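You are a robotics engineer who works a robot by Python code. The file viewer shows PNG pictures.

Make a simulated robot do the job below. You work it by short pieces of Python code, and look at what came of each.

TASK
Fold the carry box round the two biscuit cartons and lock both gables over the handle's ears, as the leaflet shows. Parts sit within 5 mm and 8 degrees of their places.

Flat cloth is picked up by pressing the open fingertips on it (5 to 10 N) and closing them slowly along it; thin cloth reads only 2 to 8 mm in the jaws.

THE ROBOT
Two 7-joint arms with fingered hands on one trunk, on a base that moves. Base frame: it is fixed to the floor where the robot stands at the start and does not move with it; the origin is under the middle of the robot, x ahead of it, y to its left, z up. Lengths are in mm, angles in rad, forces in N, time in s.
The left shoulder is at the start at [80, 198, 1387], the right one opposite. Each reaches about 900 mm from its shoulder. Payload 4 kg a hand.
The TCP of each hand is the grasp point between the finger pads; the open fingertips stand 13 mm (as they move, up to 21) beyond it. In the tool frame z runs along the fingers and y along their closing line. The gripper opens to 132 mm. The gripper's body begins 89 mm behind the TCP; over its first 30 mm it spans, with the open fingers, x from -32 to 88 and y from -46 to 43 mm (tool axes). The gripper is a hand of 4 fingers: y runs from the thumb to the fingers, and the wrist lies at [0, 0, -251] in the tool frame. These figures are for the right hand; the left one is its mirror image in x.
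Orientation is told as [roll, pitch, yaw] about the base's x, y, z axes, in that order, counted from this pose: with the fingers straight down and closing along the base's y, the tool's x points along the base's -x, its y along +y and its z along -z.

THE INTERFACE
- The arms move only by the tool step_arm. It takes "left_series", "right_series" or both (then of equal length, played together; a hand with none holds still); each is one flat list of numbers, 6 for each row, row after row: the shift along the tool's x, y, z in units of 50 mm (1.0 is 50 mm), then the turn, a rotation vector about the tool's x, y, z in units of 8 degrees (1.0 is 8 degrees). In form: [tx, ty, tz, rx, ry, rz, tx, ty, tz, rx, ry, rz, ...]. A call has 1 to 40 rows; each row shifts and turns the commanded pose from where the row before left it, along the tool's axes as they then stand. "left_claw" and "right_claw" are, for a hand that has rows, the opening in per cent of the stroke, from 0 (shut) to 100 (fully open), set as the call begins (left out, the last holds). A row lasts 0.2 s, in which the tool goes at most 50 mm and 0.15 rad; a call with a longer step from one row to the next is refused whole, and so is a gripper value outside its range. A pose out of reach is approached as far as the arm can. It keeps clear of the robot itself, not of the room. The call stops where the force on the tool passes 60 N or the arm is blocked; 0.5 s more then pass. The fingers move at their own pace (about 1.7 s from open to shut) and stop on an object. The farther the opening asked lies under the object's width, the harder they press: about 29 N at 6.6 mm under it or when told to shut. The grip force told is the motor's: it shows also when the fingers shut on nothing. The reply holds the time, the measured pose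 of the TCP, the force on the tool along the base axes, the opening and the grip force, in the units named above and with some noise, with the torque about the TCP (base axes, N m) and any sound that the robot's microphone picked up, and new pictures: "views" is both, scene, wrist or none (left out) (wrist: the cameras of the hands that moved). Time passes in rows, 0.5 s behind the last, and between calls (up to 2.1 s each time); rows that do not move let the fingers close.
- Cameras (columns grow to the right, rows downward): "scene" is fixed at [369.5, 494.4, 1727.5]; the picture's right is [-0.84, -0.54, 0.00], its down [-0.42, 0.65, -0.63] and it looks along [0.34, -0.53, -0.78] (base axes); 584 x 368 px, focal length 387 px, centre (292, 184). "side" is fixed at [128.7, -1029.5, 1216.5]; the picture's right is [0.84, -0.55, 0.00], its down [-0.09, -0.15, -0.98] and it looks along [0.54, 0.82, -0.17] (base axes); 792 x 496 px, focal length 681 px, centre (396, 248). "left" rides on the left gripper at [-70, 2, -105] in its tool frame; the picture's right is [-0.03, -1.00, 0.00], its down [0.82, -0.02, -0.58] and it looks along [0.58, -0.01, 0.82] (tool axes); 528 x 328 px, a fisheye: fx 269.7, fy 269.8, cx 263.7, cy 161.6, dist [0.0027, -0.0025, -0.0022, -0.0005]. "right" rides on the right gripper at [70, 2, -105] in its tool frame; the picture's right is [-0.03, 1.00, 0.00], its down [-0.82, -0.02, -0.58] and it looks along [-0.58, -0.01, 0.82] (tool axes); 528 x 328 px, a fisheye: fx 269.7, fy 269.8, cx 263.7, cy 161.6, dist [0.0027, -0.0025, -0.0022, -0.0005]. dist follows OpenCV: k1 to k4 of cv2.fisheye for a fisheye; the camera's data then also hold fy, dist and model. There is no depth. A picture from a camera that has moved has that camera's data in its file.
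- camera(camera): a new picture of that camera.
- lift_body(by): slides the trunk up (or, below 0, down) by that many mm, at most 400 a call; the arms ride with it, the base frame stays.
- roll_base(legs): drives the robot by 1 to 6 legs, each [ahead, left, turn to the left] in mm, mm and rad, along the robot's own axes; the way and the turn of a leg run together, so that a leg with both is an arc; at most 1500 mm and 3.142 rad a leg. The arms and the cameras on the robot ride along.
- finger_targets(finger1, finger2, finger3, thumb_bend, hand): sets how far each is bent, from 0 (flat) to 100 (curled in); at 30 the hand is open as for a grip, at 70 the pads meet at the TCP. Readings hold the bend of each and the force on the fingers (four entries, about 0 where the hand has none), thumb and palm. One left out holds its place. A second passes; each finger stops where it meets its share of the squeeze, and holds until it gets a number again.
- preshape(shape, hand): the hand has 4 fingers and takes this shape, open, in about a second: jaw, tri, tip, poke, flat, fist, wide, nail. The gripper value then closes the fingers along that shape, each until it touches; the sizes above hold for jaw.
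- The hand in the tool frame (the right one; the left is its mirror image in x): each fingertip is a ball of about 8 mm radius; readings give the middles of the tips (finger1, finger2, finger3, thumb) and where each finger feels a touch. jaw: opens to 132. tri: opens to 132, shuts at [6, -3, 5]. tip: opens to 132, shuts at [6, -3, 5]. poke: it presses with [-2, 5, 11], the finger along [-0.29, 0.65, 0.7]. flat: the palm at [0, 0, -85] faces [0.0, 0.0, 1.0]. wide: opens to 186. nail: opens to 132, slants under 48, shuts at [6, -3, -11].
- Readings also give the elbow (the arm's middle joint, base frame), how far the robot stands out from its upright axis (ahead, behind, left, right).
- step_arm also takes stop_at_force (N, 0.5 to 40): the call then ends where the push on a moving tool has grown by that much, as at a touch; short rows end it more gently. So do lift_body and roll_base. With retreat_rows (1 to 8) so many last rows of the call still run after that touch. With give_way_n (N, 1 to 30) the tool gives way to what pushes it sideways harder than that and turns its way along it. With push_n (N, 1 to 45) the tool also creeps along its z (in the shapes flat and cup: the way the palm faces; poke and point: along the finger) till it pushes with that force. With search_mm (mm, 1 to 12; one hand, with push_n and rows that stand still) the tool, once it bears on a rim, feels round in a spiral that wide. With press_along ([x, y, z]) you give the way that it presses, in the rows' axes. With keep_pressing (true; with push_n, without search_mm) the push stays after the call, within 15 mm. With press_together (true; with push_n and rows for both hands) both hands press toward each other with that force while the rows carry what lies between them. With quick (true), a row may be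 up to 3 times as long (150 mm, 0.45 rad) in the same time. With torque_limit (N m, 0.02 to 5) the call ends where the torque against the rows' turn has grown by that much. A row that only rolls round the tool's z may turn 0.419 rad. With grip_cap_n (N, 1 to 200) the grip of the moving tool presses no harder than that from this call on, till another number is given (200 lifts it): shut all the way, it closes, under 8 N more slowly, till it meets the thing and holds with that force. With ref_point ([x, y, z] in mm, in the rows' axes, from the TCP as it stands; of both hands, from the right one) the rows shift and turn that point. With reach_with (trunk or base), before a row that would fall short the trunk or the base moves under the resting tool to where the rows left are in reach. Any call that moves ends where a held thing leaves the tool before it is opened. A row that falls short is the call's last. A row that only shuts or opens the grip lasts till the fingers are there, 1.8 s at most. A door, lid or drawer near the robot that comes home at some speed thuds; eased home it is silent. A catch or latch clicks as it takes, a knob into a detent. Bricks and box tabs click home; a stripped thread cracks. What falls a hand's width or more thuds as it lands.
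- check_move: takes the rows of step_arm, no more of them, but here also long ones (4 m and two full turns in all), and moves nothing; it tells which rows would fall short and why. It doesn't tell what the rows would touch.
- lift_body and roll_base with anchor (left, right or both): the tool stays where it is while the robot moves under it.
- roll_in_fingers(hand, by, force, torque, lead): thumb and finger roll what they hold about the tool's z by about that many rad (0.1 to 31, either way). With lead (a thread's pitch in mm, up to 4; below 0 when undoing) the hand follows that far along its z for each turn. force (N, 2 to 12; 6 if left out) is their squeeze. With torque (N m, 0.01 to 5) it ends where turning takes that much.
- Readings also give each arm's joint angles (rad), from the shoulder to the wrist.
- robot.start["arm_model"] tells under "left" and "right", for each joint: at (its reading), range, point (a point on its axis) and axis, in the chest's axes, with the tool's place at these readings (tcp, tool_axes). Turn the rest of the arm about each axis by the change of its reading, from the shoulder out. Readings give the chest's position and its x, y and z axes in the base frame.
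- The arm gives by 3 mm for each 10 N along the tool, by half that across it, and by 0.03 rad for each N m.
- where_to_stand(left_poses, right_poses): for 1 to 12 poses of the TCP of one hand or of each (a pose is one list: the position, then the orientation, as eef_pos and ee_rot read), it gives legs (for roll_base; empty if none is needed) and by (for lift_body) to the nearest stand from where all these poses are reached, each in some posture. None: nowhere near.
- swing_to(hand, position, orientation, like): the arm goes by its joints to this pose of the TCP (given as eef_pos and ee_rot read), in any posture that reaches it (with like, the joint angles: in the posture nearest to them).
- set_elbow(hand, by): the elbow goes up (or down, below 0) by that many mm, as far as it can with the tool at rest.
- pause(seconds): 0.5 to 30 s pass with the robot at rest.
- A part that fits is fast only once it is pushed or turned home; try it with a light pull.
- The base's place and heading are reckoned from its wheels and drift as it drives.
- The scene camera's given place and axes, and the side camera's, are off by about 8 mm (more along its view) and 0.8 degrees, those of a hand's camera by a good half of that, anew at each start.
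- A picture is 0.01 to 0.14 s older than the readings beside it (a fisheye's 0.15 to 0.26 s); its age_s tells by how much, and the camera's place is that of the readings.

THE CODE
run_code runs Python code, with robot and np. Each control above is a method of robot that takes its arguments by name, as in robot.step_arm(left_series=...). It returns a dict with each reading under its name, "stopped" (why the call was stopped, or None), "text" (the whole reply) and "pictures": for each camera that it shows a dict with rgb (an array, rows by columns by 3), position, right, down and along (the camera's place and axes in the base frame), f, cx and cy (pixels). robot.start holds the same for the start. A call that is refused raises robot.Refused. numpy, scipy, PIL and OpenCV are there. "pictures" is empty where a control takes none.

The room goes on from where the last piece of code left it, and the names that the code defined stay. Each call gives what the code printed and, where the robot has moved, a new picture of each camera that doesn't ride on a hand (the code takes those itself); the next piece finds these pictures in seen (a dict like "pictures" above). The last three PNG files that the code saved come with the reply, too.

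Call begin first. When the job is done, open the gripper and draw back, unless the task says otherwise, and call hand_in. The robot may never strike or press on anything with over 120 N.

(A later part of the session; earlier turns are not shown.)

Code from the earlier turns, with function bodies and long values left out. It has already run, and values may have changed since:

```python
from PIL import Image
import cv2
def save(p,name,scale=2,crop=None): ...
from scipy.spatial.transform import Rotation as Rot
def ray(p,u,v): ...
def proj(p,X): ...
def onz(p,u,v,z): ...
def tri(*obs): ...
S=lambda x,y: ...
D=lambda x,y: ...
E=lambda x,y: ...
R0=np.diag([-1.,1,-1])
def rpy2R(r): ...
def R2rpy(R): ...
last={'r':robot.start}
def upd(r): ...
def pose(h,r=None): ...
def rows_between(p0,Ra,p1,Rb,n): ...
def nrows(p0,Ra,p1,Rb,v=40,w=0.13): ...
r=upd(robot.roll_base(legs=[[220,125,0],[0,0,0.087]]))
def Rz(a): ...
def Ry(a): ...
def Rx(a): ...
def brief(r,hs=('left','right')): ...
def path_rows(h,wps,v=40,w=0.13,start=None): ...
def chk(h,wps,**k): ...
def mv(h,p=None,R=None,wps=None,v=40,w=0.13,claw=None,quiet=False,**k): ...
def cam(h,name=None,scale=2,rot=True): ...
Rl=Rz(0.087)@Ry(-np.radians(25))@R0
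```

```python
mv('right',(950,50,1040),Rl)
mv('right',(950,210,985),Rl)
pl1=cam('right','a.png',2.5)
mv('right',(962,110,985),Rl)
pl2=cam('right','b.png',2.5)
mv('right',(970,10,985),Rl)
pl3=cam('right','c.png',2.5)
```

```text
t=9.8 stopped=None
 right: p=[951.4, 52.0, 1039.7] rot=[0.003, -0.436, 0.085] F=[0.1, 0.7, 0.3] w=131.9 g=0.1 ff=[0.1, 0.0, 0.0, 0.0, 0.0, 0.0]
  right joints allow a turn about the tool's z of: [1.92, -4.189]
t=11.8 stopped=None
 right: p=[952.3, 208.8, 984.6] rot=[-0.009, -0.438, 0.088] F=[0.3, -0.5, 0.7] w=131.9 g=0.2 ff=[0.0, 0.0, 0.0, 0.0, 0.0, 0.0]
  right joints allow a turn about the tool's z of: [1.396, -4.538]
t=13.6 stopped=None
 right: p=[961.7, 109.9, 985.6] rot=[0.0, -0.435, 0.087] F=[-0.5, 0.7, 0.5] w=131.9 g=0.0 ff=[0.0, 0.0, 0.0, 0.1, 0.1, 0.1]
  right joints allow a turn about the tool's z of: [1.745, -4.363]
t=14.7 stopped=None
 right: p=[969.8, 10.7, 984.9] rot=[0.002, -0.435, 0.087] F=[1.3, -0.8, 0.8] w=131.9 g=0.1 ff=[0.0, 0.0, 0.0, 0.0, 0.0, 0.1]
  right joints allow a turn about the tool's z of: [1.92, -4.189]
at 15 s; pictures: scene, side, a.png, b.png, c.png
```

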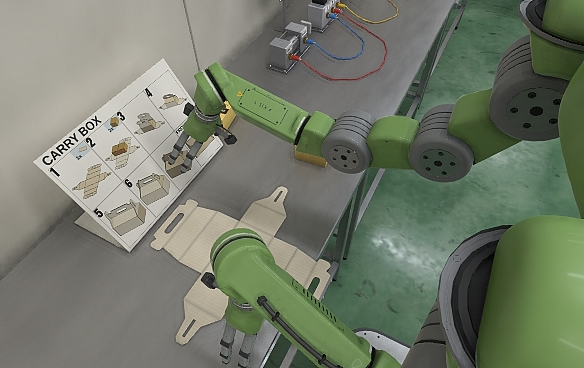

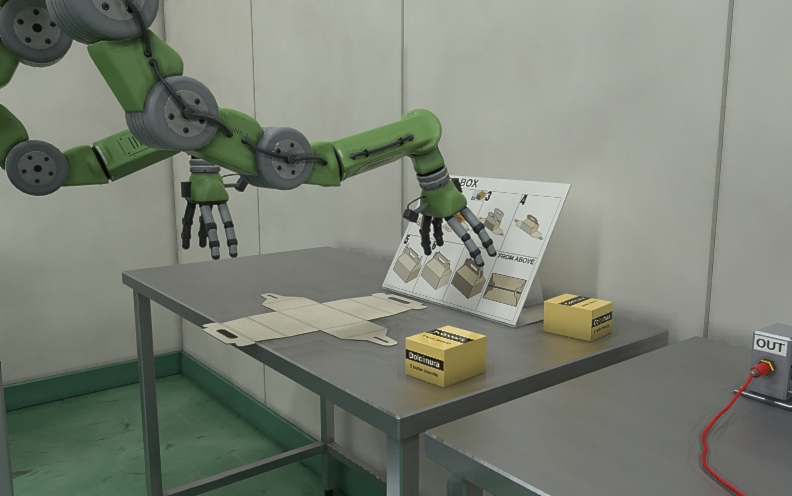

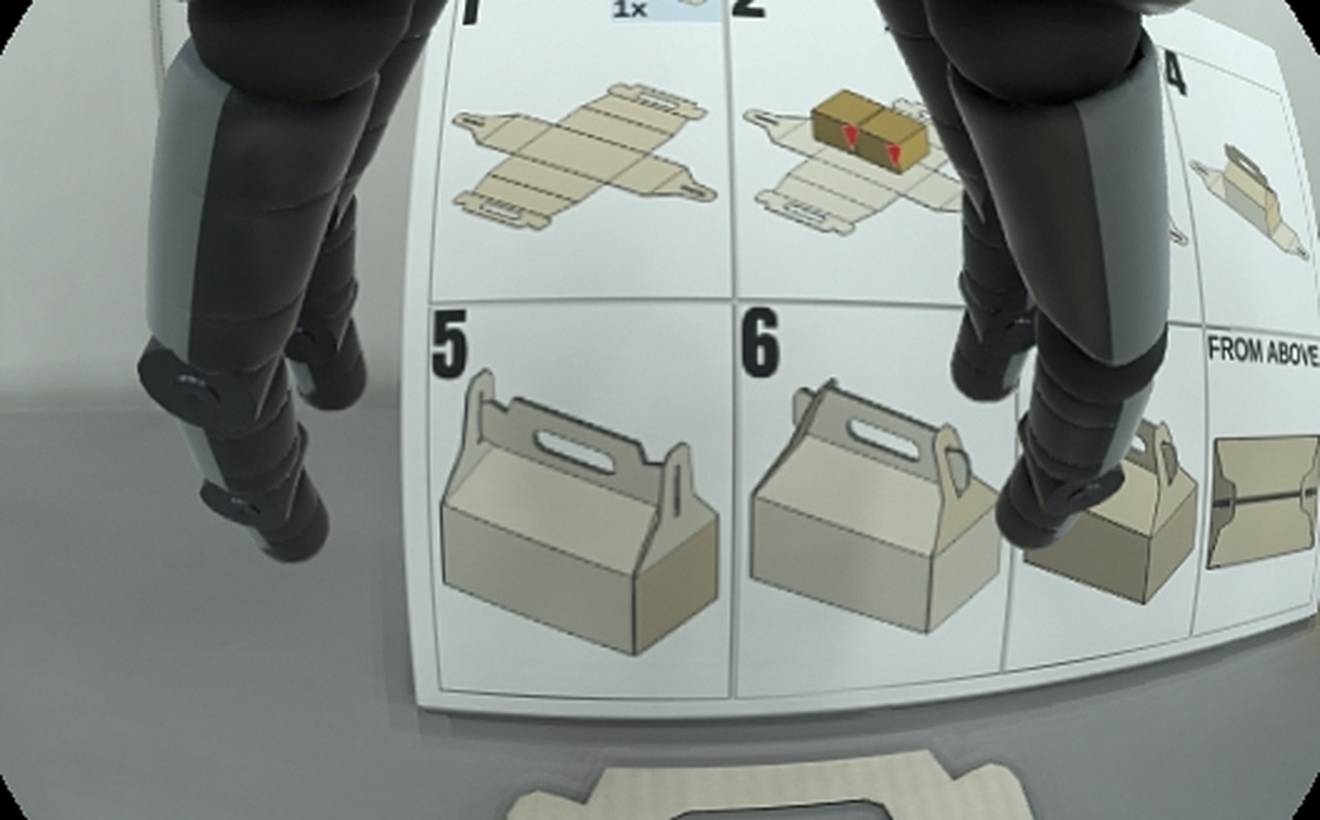

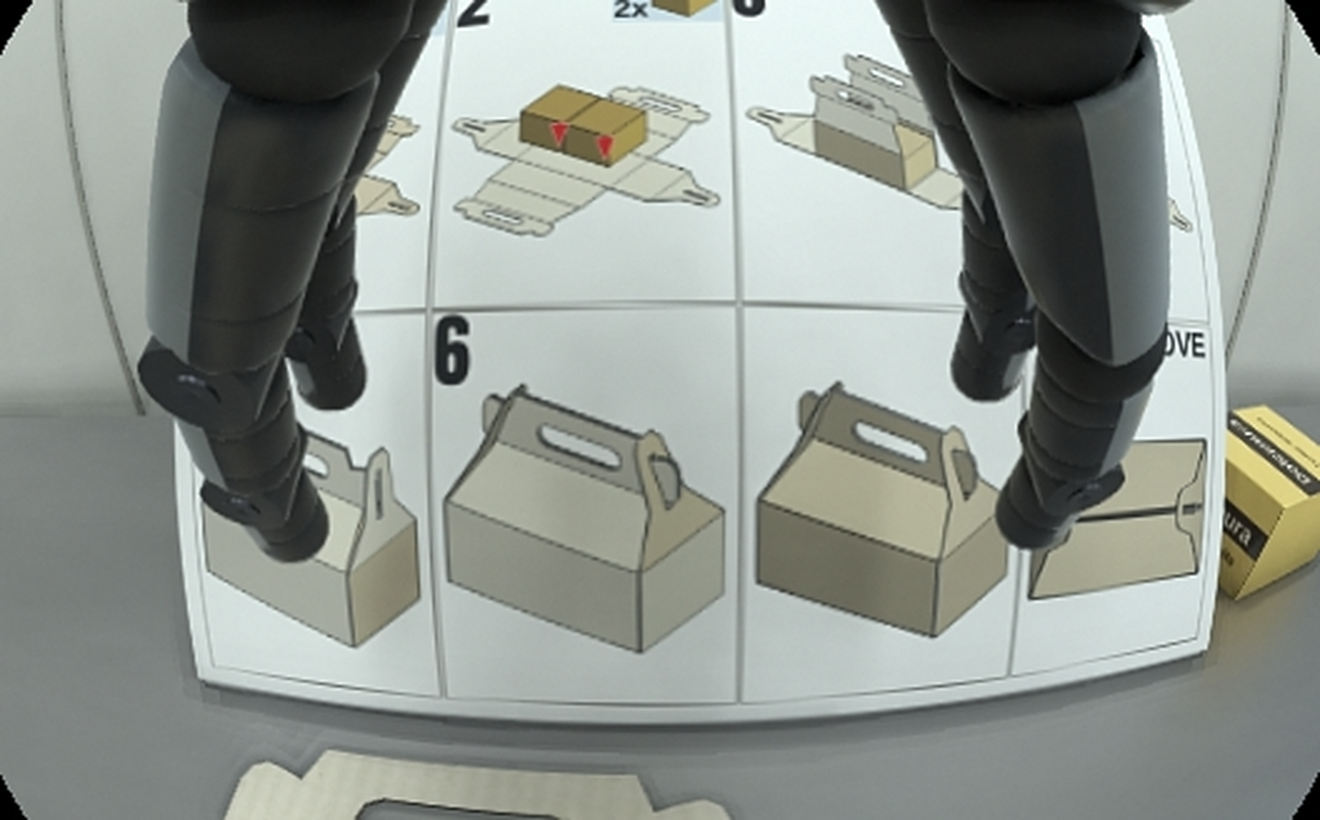

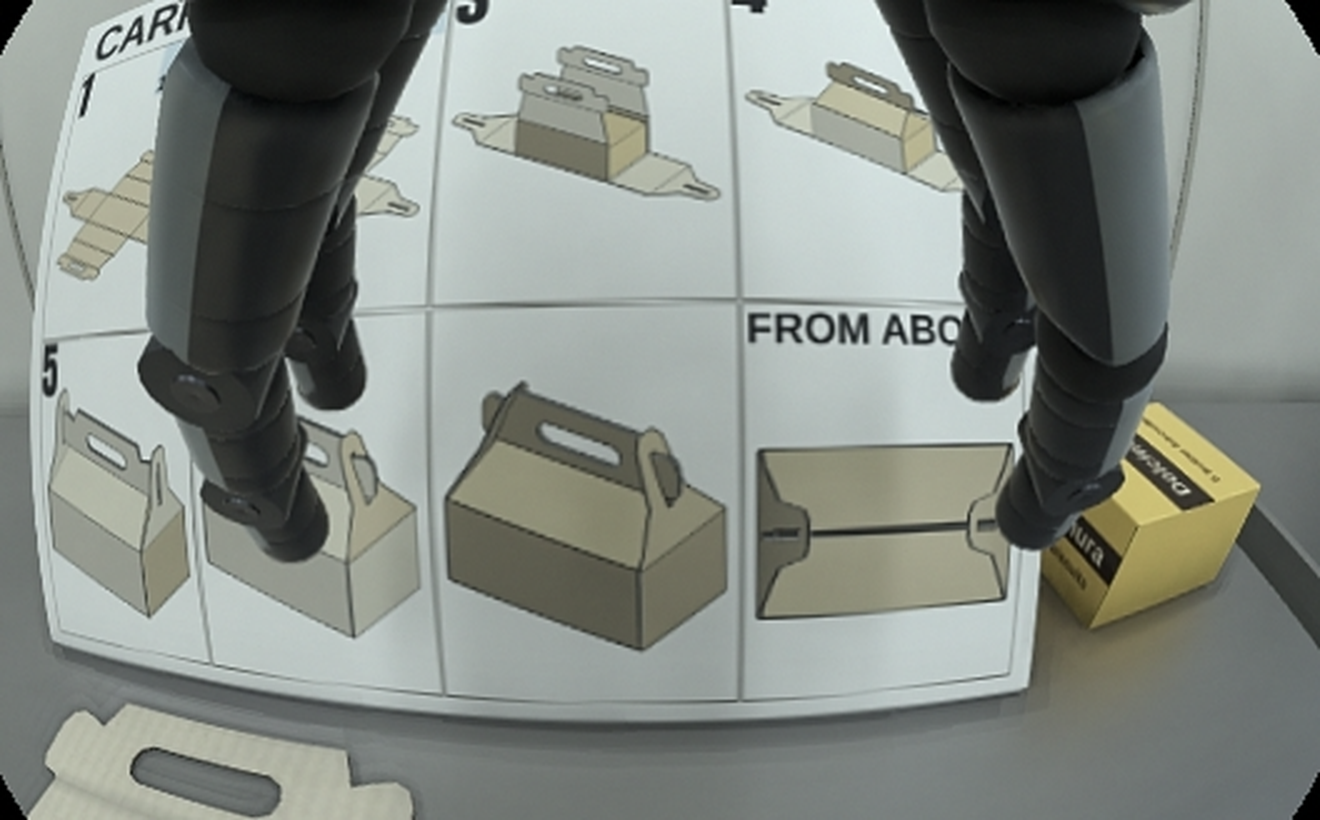

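```python
CAMT={'right':np.array([70,2,-105.]),'left':np.array([-70,2,-105.])}
def tcp_for_cam(h,c,R): return np.array(c,float)-R@CAMT[h]
def ortho(p,z,x0,x1,y0,y1,s=2,grid=20,name=None,M=None):
    # picture: up=+x, left=+y ; M=(origin,yaw) for a local frame
    xs=np.arange(x1,x0,-1/s); ys=np.arange(y1,y0,-1/s)
    X,Y=np.meshgrid(xs,ys,indexing='ij'); Pn=np.c_[X.ravel(),Y.ravel(),np.full(X.size,z)]
    if M is not None: Pn=Pn@Rz(M[1]).T+np.array([M[0][0],M[0][1],0])
    uv=proj(p,Pn).astype(np.float32)
    im=cv2.remap(p['rgb'],uv[:,0].reshape(X.shape),uv[:,1].reshape(X.shape),cv2.INTER_CUBIC)
    im=np.ascontiguousarray(im)
    if grid:
        ov=im.copy()
        for x in np.arange(np.ceil(x0/grid)*grid,x1,grid):
            r_=int(round((x1-x)*s)); cv2.line(ov,(0,r_),(im.shape[1],r_),(255,0,0),1); cv2.putText(im,str(int(x)),(2,r_-2),0,0.4,(255,255,0),1); cv2.putText(ov,str(int(x)),(2,r_-2),0,0.4,(255,255,0),1)
        for y in np.arange(np.ceil(y0/grid)*grid,y1,grid):
            c=int(round((y1-y)*s)); cv2.line(ov,(c,0),(c,im.shape[0]),(255,0,0),1); cv2.putText(im,str(int(y)),(c+2,12),0,0.4,(255,255,0),1); cv2.putText(ov,str(int(y)),(c+2,12),0,0.4,(255,255,0),1)
        im=cv2.addWeighted(im,0.75,ov,0.25,0)
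    if name: Image.fromarray(im).save(name)
    return im
mv('left',(500,480,1060))
Rd=Rz(0.087)@Ry(np.radians(20))@R0
mv('right',(880,60,1040),Rl)
t=tcp_for_cam('right',(690,165,1130),Rd); print(t)
mv('right',t,Rd)
robot.pause(seconds=0.5)
pb1=cam('right','a.png',2)
ortho(pb1,848,500,980,-100,440,2,20,'b.png');
```

```text
t=16.3 stopped=None
 left: p=[536.4, 376.7, 1016.7] rot=[0.0, 0.002, 0.085] F=[0.2, 0.2, 0.2] w=131.8 g=0.1 ff=[0.0, 0.0, 0.0, 0.1, 0.1, 0.1]
  left hand out of reach, approached as far as the arm can: row 3 (row 3: the arm would meet the robot's body; short by 38.0 mm and 0.0 rad) | left joints allow a turn about the tool's z of: [0.175, -5.934]
t=17.4 stopped=None
 right: p=[878.8, 59.8, 1040.9] rot=[0.001, -0.444, 0.087] F=[0.1, -0.2, -0.3] w=131.9 g=0.1 ff=[0.0, 0.0, 0.1, 0.0, 0.0, 0.1]
  right joints allow a turn about the tool's z of: [1.92, -4.189]
[ 719.9  165.6 1007.4]
t=19.3 stopped=None
 right: p=[719.7, 167.7, 1006.9] rot=[0.002, 0.355, 0.087] F=[0.3, -0.1, 0.5] w=131.9 g=0.1 ff=[0.1, 0.0, 0.1, 0.0, 0.0, 0.1]
  right joints allow a turn about the tool's z of: [2.269, -3.84]
at 20 s; pictures: scene, side, a.png, b.png
```

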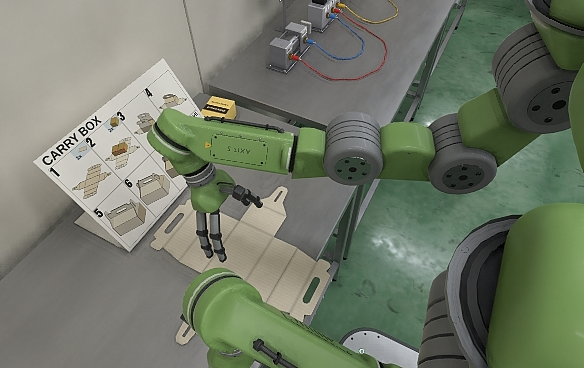

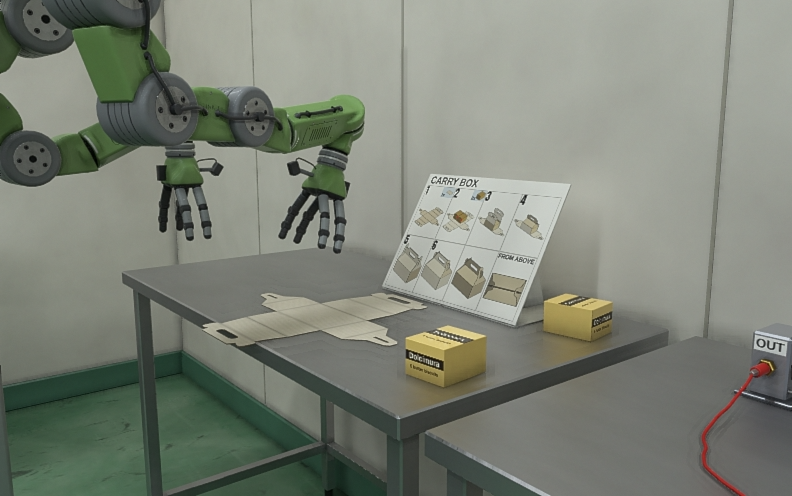

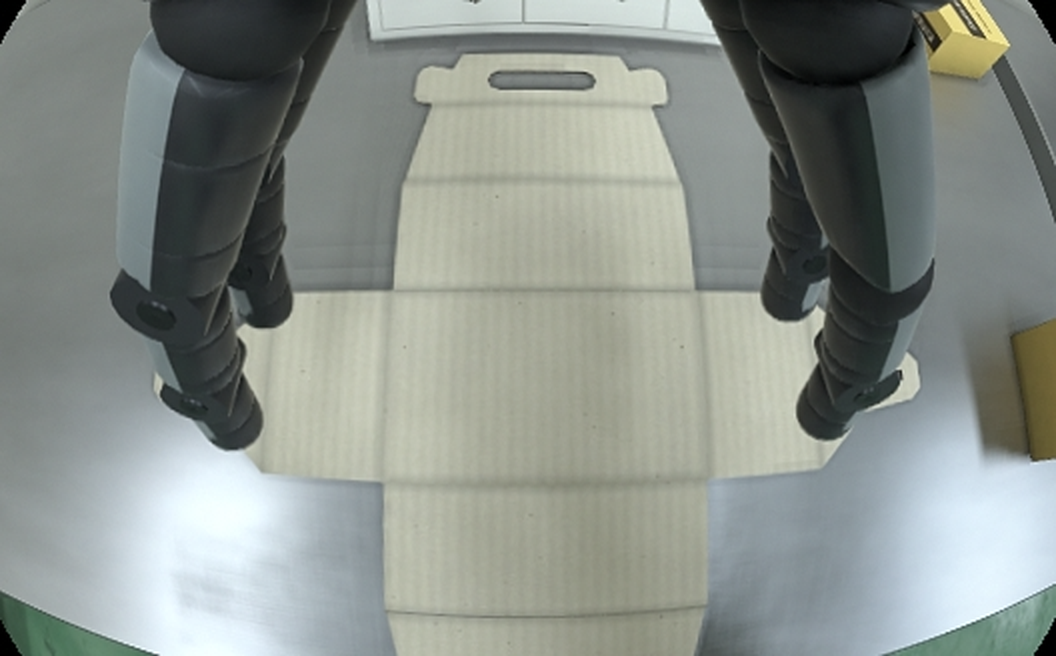

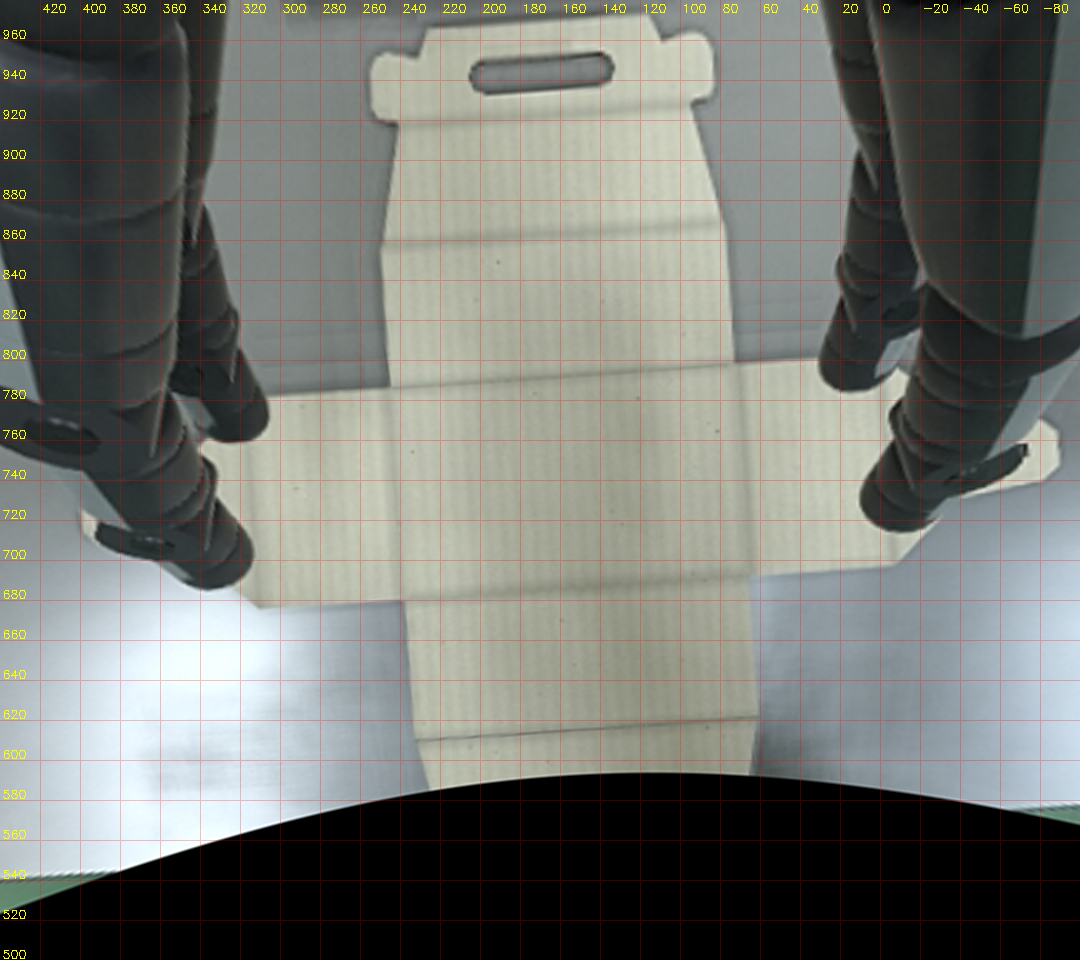

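```python
views={'v0':pb1}
def view(h,c,R,key,name=None):
    mv(h,tcp_for_cam(h,c,R),R,quiet=True); 
    if 'out of reach' in last['r']['text']: brief(last['r'],(h,))
    r=upd(robot.pause(seconds=0.5)); p=cam(h,name); p['tcp']=pose(h); views[key]=p; return p
Ra=Rz(0.087+np.pi/2)@Ry(np.radians(15))@R0
chk('right',[(tcp_for_cam('right',(740,20,1100),Ra),Ra)])
p=view('right',(740,20,1100),Ra,'v1')
ortho(p,848,500,980,-100,440,2,20,'a.png');
Rb=Rz(0.087-np.pi/2)@Ry(np.radians(15))@R0
chk('right',[((740,60,1000),Rz(0.087)@R0),(tcp_for_cam('right',(740,150,1100),Rb),Rb)])
```

```text
every row is in reach
right fingertips at the last pose, as now bent (base frame): [[667.0, 33.0, 980.0], [664.0, 68.0, 970.0], [811.0, 81.0, 971.0], [814.0, 46.0, 980.0]]
every row is in reach
right fingertips at the last pose, as now bent (base frame): [[815.0, 134.0, 980.0], [817.0, 99.0, 970.0], [670.0, 87.0, 971.0], [667.0, 121.0, 980.0]]
at 23 s; pictures: scene, side, a.png
```

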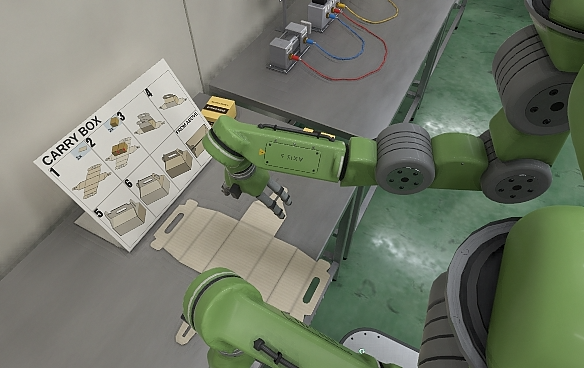

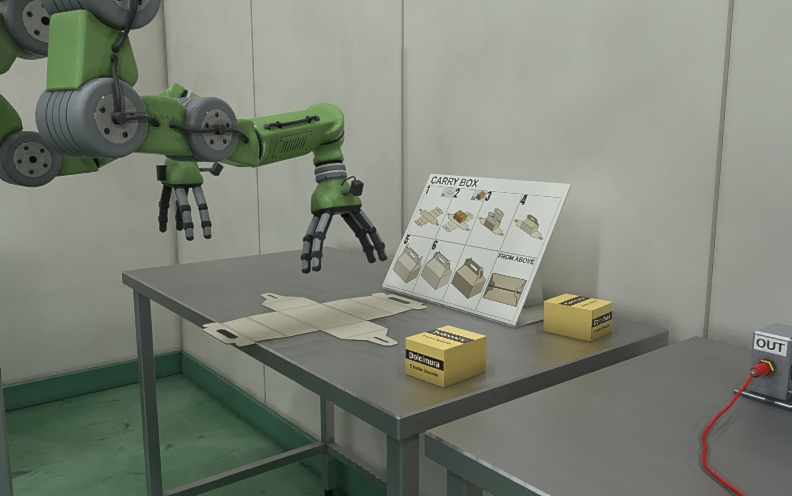

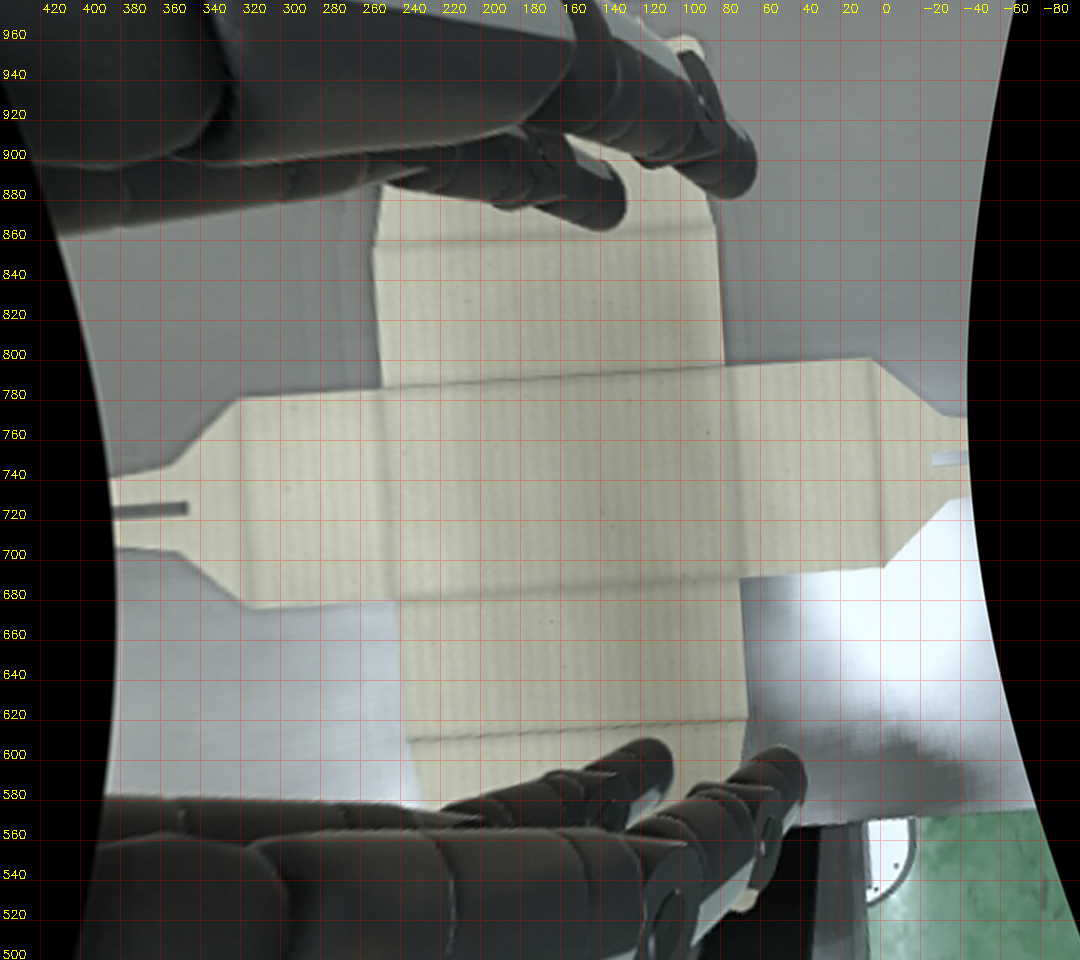

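```python
mv('right',(740,60,1000),Rz(0.087)@R0,quiet=True)
p=view('right',(740,170,1100),Rb,'v2')
ortho(p,848,500,980,-100,440,2,20,'a.png');
p=view('right',(752,30,1030),Rb,'v3')
ortho(p,848,660,840,-100,100,5,10,'b.png');
mv('right',(740,60,1000),Rz(0.087)@R0,quiet=True)
p=view('right',(850,165,1030),Rz(0.087)@Ry(np.radians(10))@R0,'v4')
ortho(p,848,840,990,60,280,5,10,'c.png');
```

```text
t=36.3 stopped=None
 right: p=[863.8, 142.3, 936.8] rot=[0.002, 0.13, 0.089] F=[-0.2, -0.1, 0.7] w=131.9 g=0.0 ff=[0.0, 0.0, 0.0, 0.0, 0.1, 0.1]
  right hand out of reach, approached as far as the arm can: row 5 (row 5: the arm is stretched; short by 17.0 mm and 0.017 rad) | right joints allow a turn about the tool's z of: [1.745, -4.189]
at 37 s; pictures: scene, side, a.png, b.png, c.png
```

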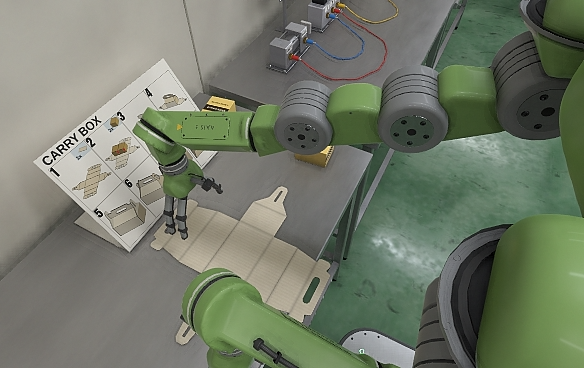

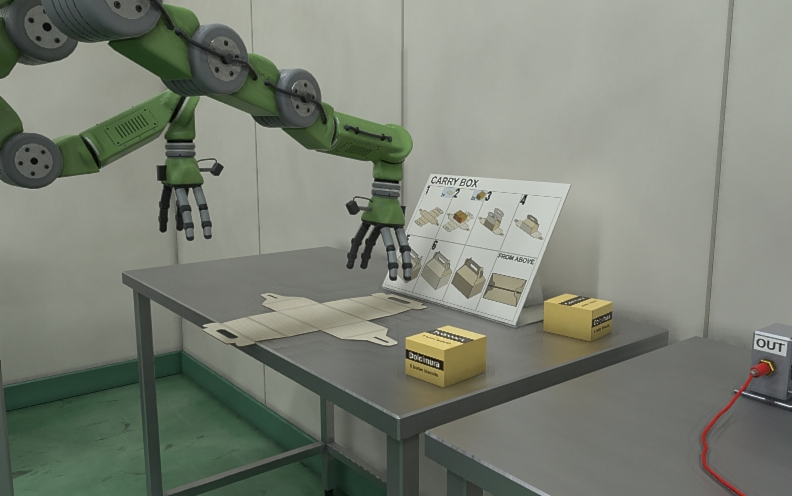

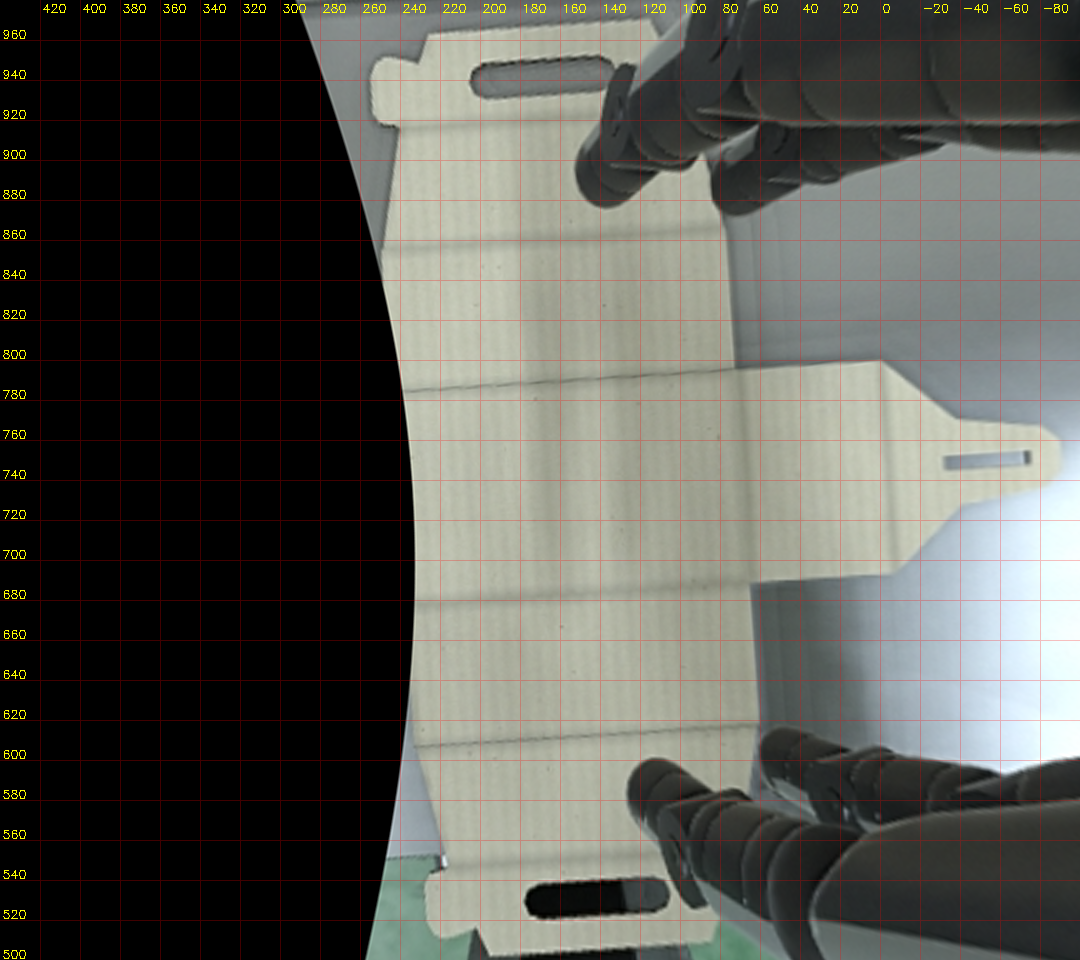

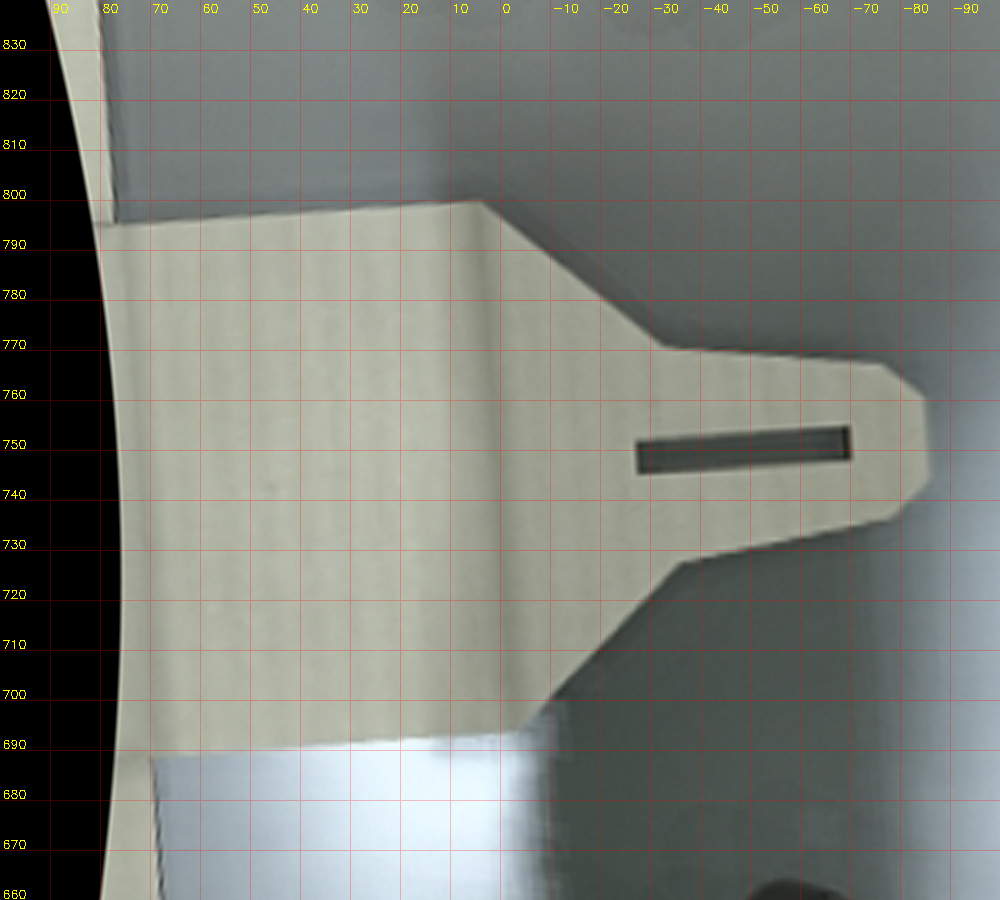

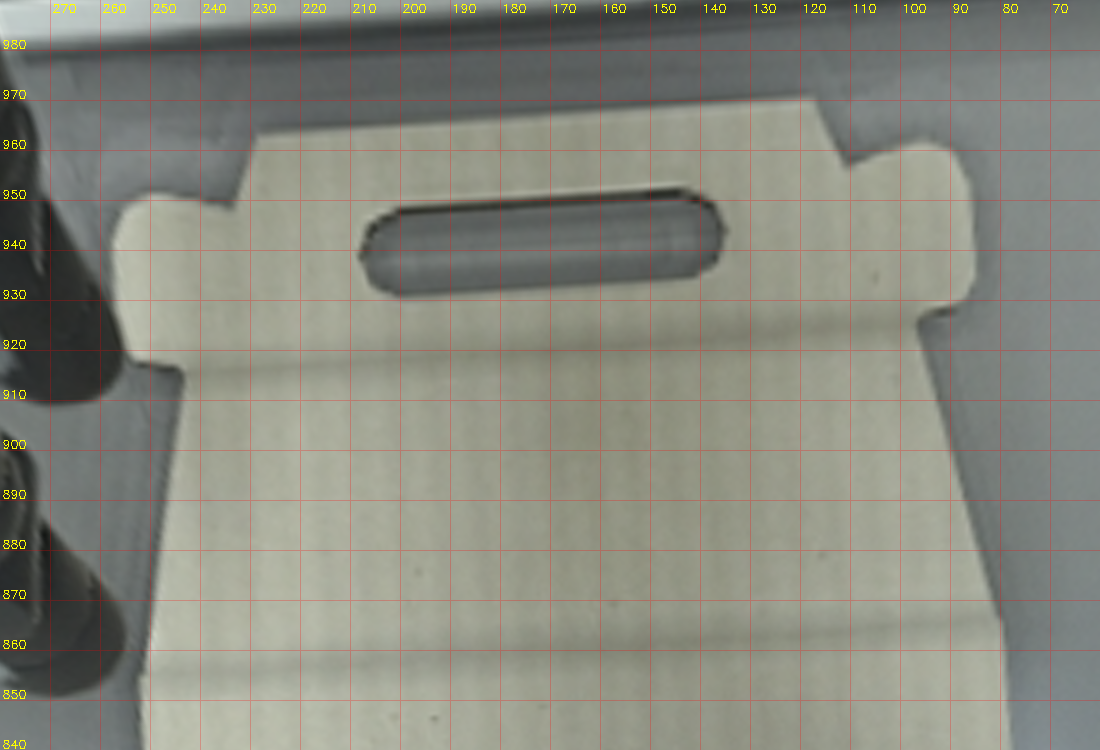

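```python
Rdn=Rz(0.064)@R0
mv('right',(670,-50,960),Rdn,claw=0,quiet=True)
mv('right',(670,-50,880),Rdn)
r=mv('right',(670,-50,845),Rdn,v=2,stop_at_force=3)
print(r['right_fingertips'])
r=upd(robot.pause(seconds=1)); brief(r,('right',))
ptouch=cam('right','a.png')
r=mv('right',(670,-50,960),Rdn)
```

```text
t=40.0 stopped=None
 right: p=[670.4, -48.6, 879.9] rot=[0.004, 0.004, 0.072] F=[-0.2, -0.8, 0.1] w=56.9 g=0.1 ff=[0.1, 0.1, 0.1, 0.0, 0.0, 0.0]
  right joints allow a turn about the tool's z of: [2.269, -3.84]
t=42.7 stopped=stopped in row 11 (right hand): the force on the tool changed by as much as was asked; the commanded pose now lies on the row's line, as far along as the tool got
 right: p=[672.1, -50.9, 863.8] rot=[-0.006, 0.0, 0.06] F=[-0.1, 0.6, 1.0] w=0.1 g=29.0 ff=[0.1, 0.0, 0.0, 0.0, 0.1, 0.0]
  right joints allow a turn about the tool's z of: [2.269, -4.014] | stopped in row 11 (right hand): the force on the tool changed by as much as was asked; the commanded pose now lies on the row's line, as far along as the tool got
[[19.0, 4.1, 4.8], [-18.7, 3.6, 5.2], [-18.7, -4.7, 4.8], [18.1, -4.9, 4.1]]
t=43.7 stopped=None
 right: p=[671.9, -50.8, 864.1] rot=[-0.006, -0.002, 0.06] F=[0.0, -1.1, 0.2] w=0.1 g=28.6 ff=[0.0, 0.0, 0.0, 0.1, 0.1, 0.0]
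t=44.8 stopped=None
 right: p=[669.1, -48.5, 959.0] rot=[0.003, 0.0, 0.072] F=[-0.3, -0.4, 0.7] w=0.1 g=29.1 ff=[0.0, 0.1, 0.0, 0.0, 0.0, 0.1]
  right joints allow a turn about the tool's z of: [2.618, -3.665]
at 45 s; pictures: scene, side, a.png
```

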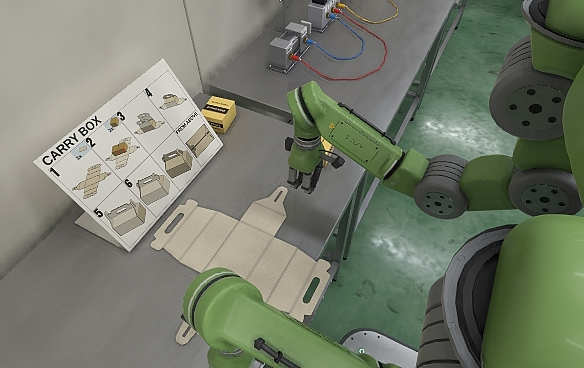

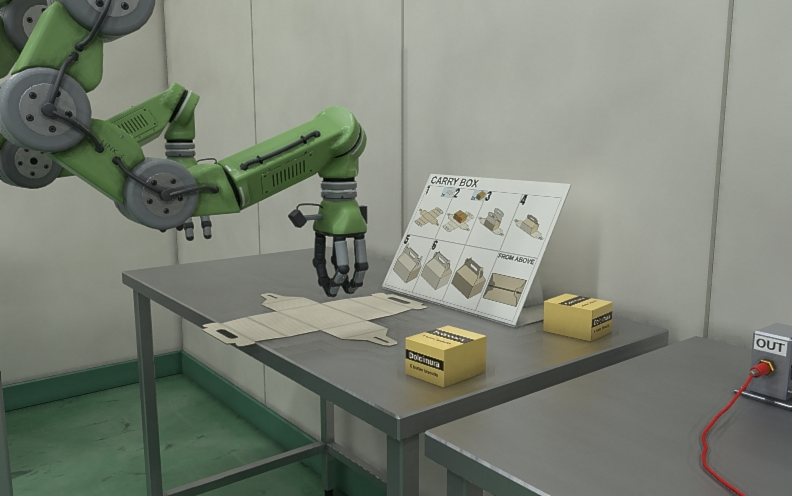

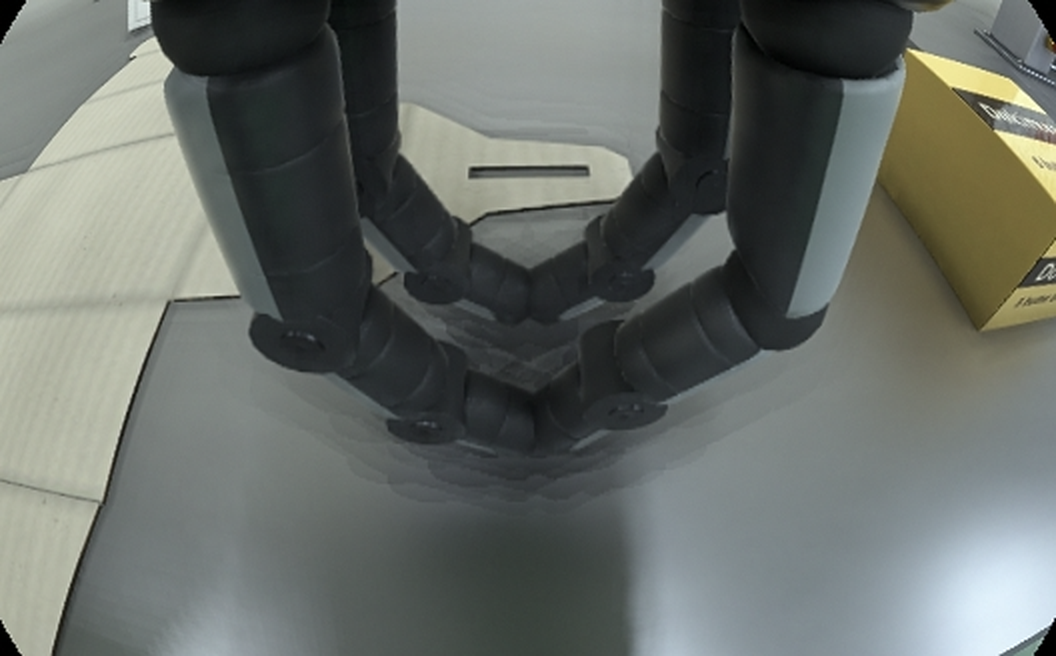

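```python
from scipy.optimize import least_squares
obs={'v0':(2,980,440,dict(FFL=(391,387),FFR=(734,363),FNL=(405,601),FNR=(750,576),EFL=(382,247),EFR=(723,224),ENL=(415,741),ENR=(758,717),LN=(259,609),RN=(896,565),HL=(428,28),HR=(647,15))),
'v1':(2,980,440,dict(FFL=(383,388),FFR=(725,366),FNL=(397,600),FNR=(740,577),EFL=(373,249),EFR=(716,226),ENL=(407,741),ENR=(748,718),LN=(251,609),LF=(238,400),RF=(871,359),RN=(884,567))),
'v2':(2,980,440,dict(FFR=(736,369),FNR=(750,583),EFL=(382,251),EFR=(725,228),ENL=(414,747),ENR=(759,724),RF=(882,360),RN=(896,573),HL=(428,35),HR=(649,19))),
'v3':(5,840,100,dict(FFR=(117,224),FNR=(152,758),RF=(482,201),RN=(516,733))),
'v4':(5,990,280,dict(EFL=(141,680),EFR=(1001,619),HL=(257,135),HR=(813,98)))}
O=[];names=[];init={}
for k,(s,x1,y1,d) in obs.items():
    for n,(c,r_) in d.items():
        X=np.array([x1-r_/s,y1-c/s,848.]); O.append((k,n,proj(views[k],X)[0])); init[n]=X
names=list(init)
def corr(p,c):
    q=dict(p); A=np.c_[p['right'],p['down'],p['along']]
    q['position']=p['position']+A@c[:3]; B=A@Rot.from_rotvec(c[3:6]).as_matrix()
    q['right'],q['down'],q['along']=B.T; return q
def res(x):
    c=x[:6];z=x[6];out=[]
    for k,n,uv in O:
        i=names.index(n); out+=list(proj(corr(views[k],c),[x[7+2*i],x[8+2*i],z])[0]-uv)
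    return np.r_[out,c[:3]/4,c[3:]/0.008,(z-852)/1.0]
x0=np.r_[np.zeros(6),852,np.concatenate([init[n][:2] for n in names])]
sol=least_squares(res,x0); x=sol.x
print(np.round(x[:3],2),np.degrees(x[3:6]).round(2).tolist(),x[6],np.std(sol.fun))
BP={n:np.r_[x[7+2*i:9+2*i],x[6]] for i,n in enumerate(names)}
for n in BP: print(n,BP[n])
CAL={'right':x[:6].copy(),'left':np.zeros(6)}
C=np.mean([BP[n] for n in('FFL','FFR','FNL','FNR')],0)
d=(BP['EFL']+BP['EFR']+BP['HL']+BP['HR'])/4-(BP['ENL']+BP['ENR'])/2; yaw=np.arctan2(d[1],d[0]); print(C,yaw)
for n in BP: print(n,Rz(-yaw)@(BP[n]-C))
```

```text
[ 0.7 -1.   1.8] [0.04, 0.07, -0.23] 852.1145284641619 0.44368551956724506
FFL [783.4 243.4 852.1]
FFR [794.8  75.7 852.1]
FNL [679.2 236.2 852.1]
FNR [691.3  68.2 852.1]
EFL [851.9 248.5 852.1]
EFR [864.   81.5 852.1]
ENL [610.4 231.2 852.1]
ENR [622.7  63.6 852.1]
LN [674.8 307.6 852.1]
RN [696.6  -2.3 852.1]
HL [957.8 226.5 852.1]
HR [965.5 119.  852.1]
LF [777.2 313.  852.1]
RF [799.    4.8 852.1]
[737.2 155.9 852.1] 0.07310310410397285
FFL [52.5 83.9  0. ]
FFR [ 51.6 -84.1   0. ]
FNL [-51.9  84.3   0. ]
FNR [-52.1 -84.1   0. ]
EFL [121.1  84.    0. ]
EFR [121.  -83.4   0. ]
ENL [-120.9   84.4    0. ]
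ENR [-120.9  -83.6    0. ]
LN [-51.1 155.9   0. ]
RN [ -52.  -154.8    0. ]
HL [225.2  54.4   0. ]
HR [225.  -53.4   0. ]
LF [ 51.4 153.8   0. ]
RF [  50.6 -155.2    0. ]
at 45 s; pictures: none, as the robot has not moved
```

```python
CMD={'left':None,'right':None}
def cur(h): return CMD[h] if CMD[h] is not None else pose(h)
def mv(h,p=None,R=None,wps=None,v=40,w=0.13,claw=None,quiet=False,resync=False,hold=0,**k):
    st=pose(h) if resync else cur(h); wps=wps or [(p,R)]
    rows=path_rows(h,wps,v,w,start=st)+[0.]*6*hold
    pe,Re=st
    for a,b in wps:
        if a is not None: pe=np.array(a,float)
        if b is not None: Re=b
    for i in range(0,len(rows),240):
        a={h+'_series':rows[i:i+240]}
        if claw is not None: a[h+'_claw']=claw
        r=upd(robot.step_arm(**a,**k))
        bad=r['stopped'] or 'out of reach' in r['text']
        if bad: break
    CMD[h]=None if (bad or 'push_n' in k or 'give_way_n' in k) else (pe,Re)
    if not quiet or bad: brief(r,(h,))
    return r
def cam(h,name=None,scale=2,rot=True):
    p=robot.camera(camera=h)['pictures'][h]
    if name: save(p['rgb'][::-1,::-1] if (rot and h in('left','right')) else p,name,scale)
    return corr(p,CAL[h]) if h in CAL else p
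def view(h,c,R,key,name=None):
    mv(h,tcp_for_cam(h,c,R),R,quiet=True,hold=2)
    p=cam(h,name); views[key]=p; return p
mv('right',(690,-150,1010),Rdn,claw=100,quiet=True)
p=view('right',(690,-235,1100),Rz(0.073)@Ry(np.radians(10))@R0,'c1')
ortho(p,910,660,840,-330,-130,5,10,'a.png');
p=view('right',(930,-200,1110),Rz(0.0)@Ry(np.radians(-25))@R0,'c2','c.png')
ortho(p,910,980,1180,-300,-60,4,10,'b.png');
```

```text
at 51 s; pictures: scene, side, a.png, c.png, b.png
```

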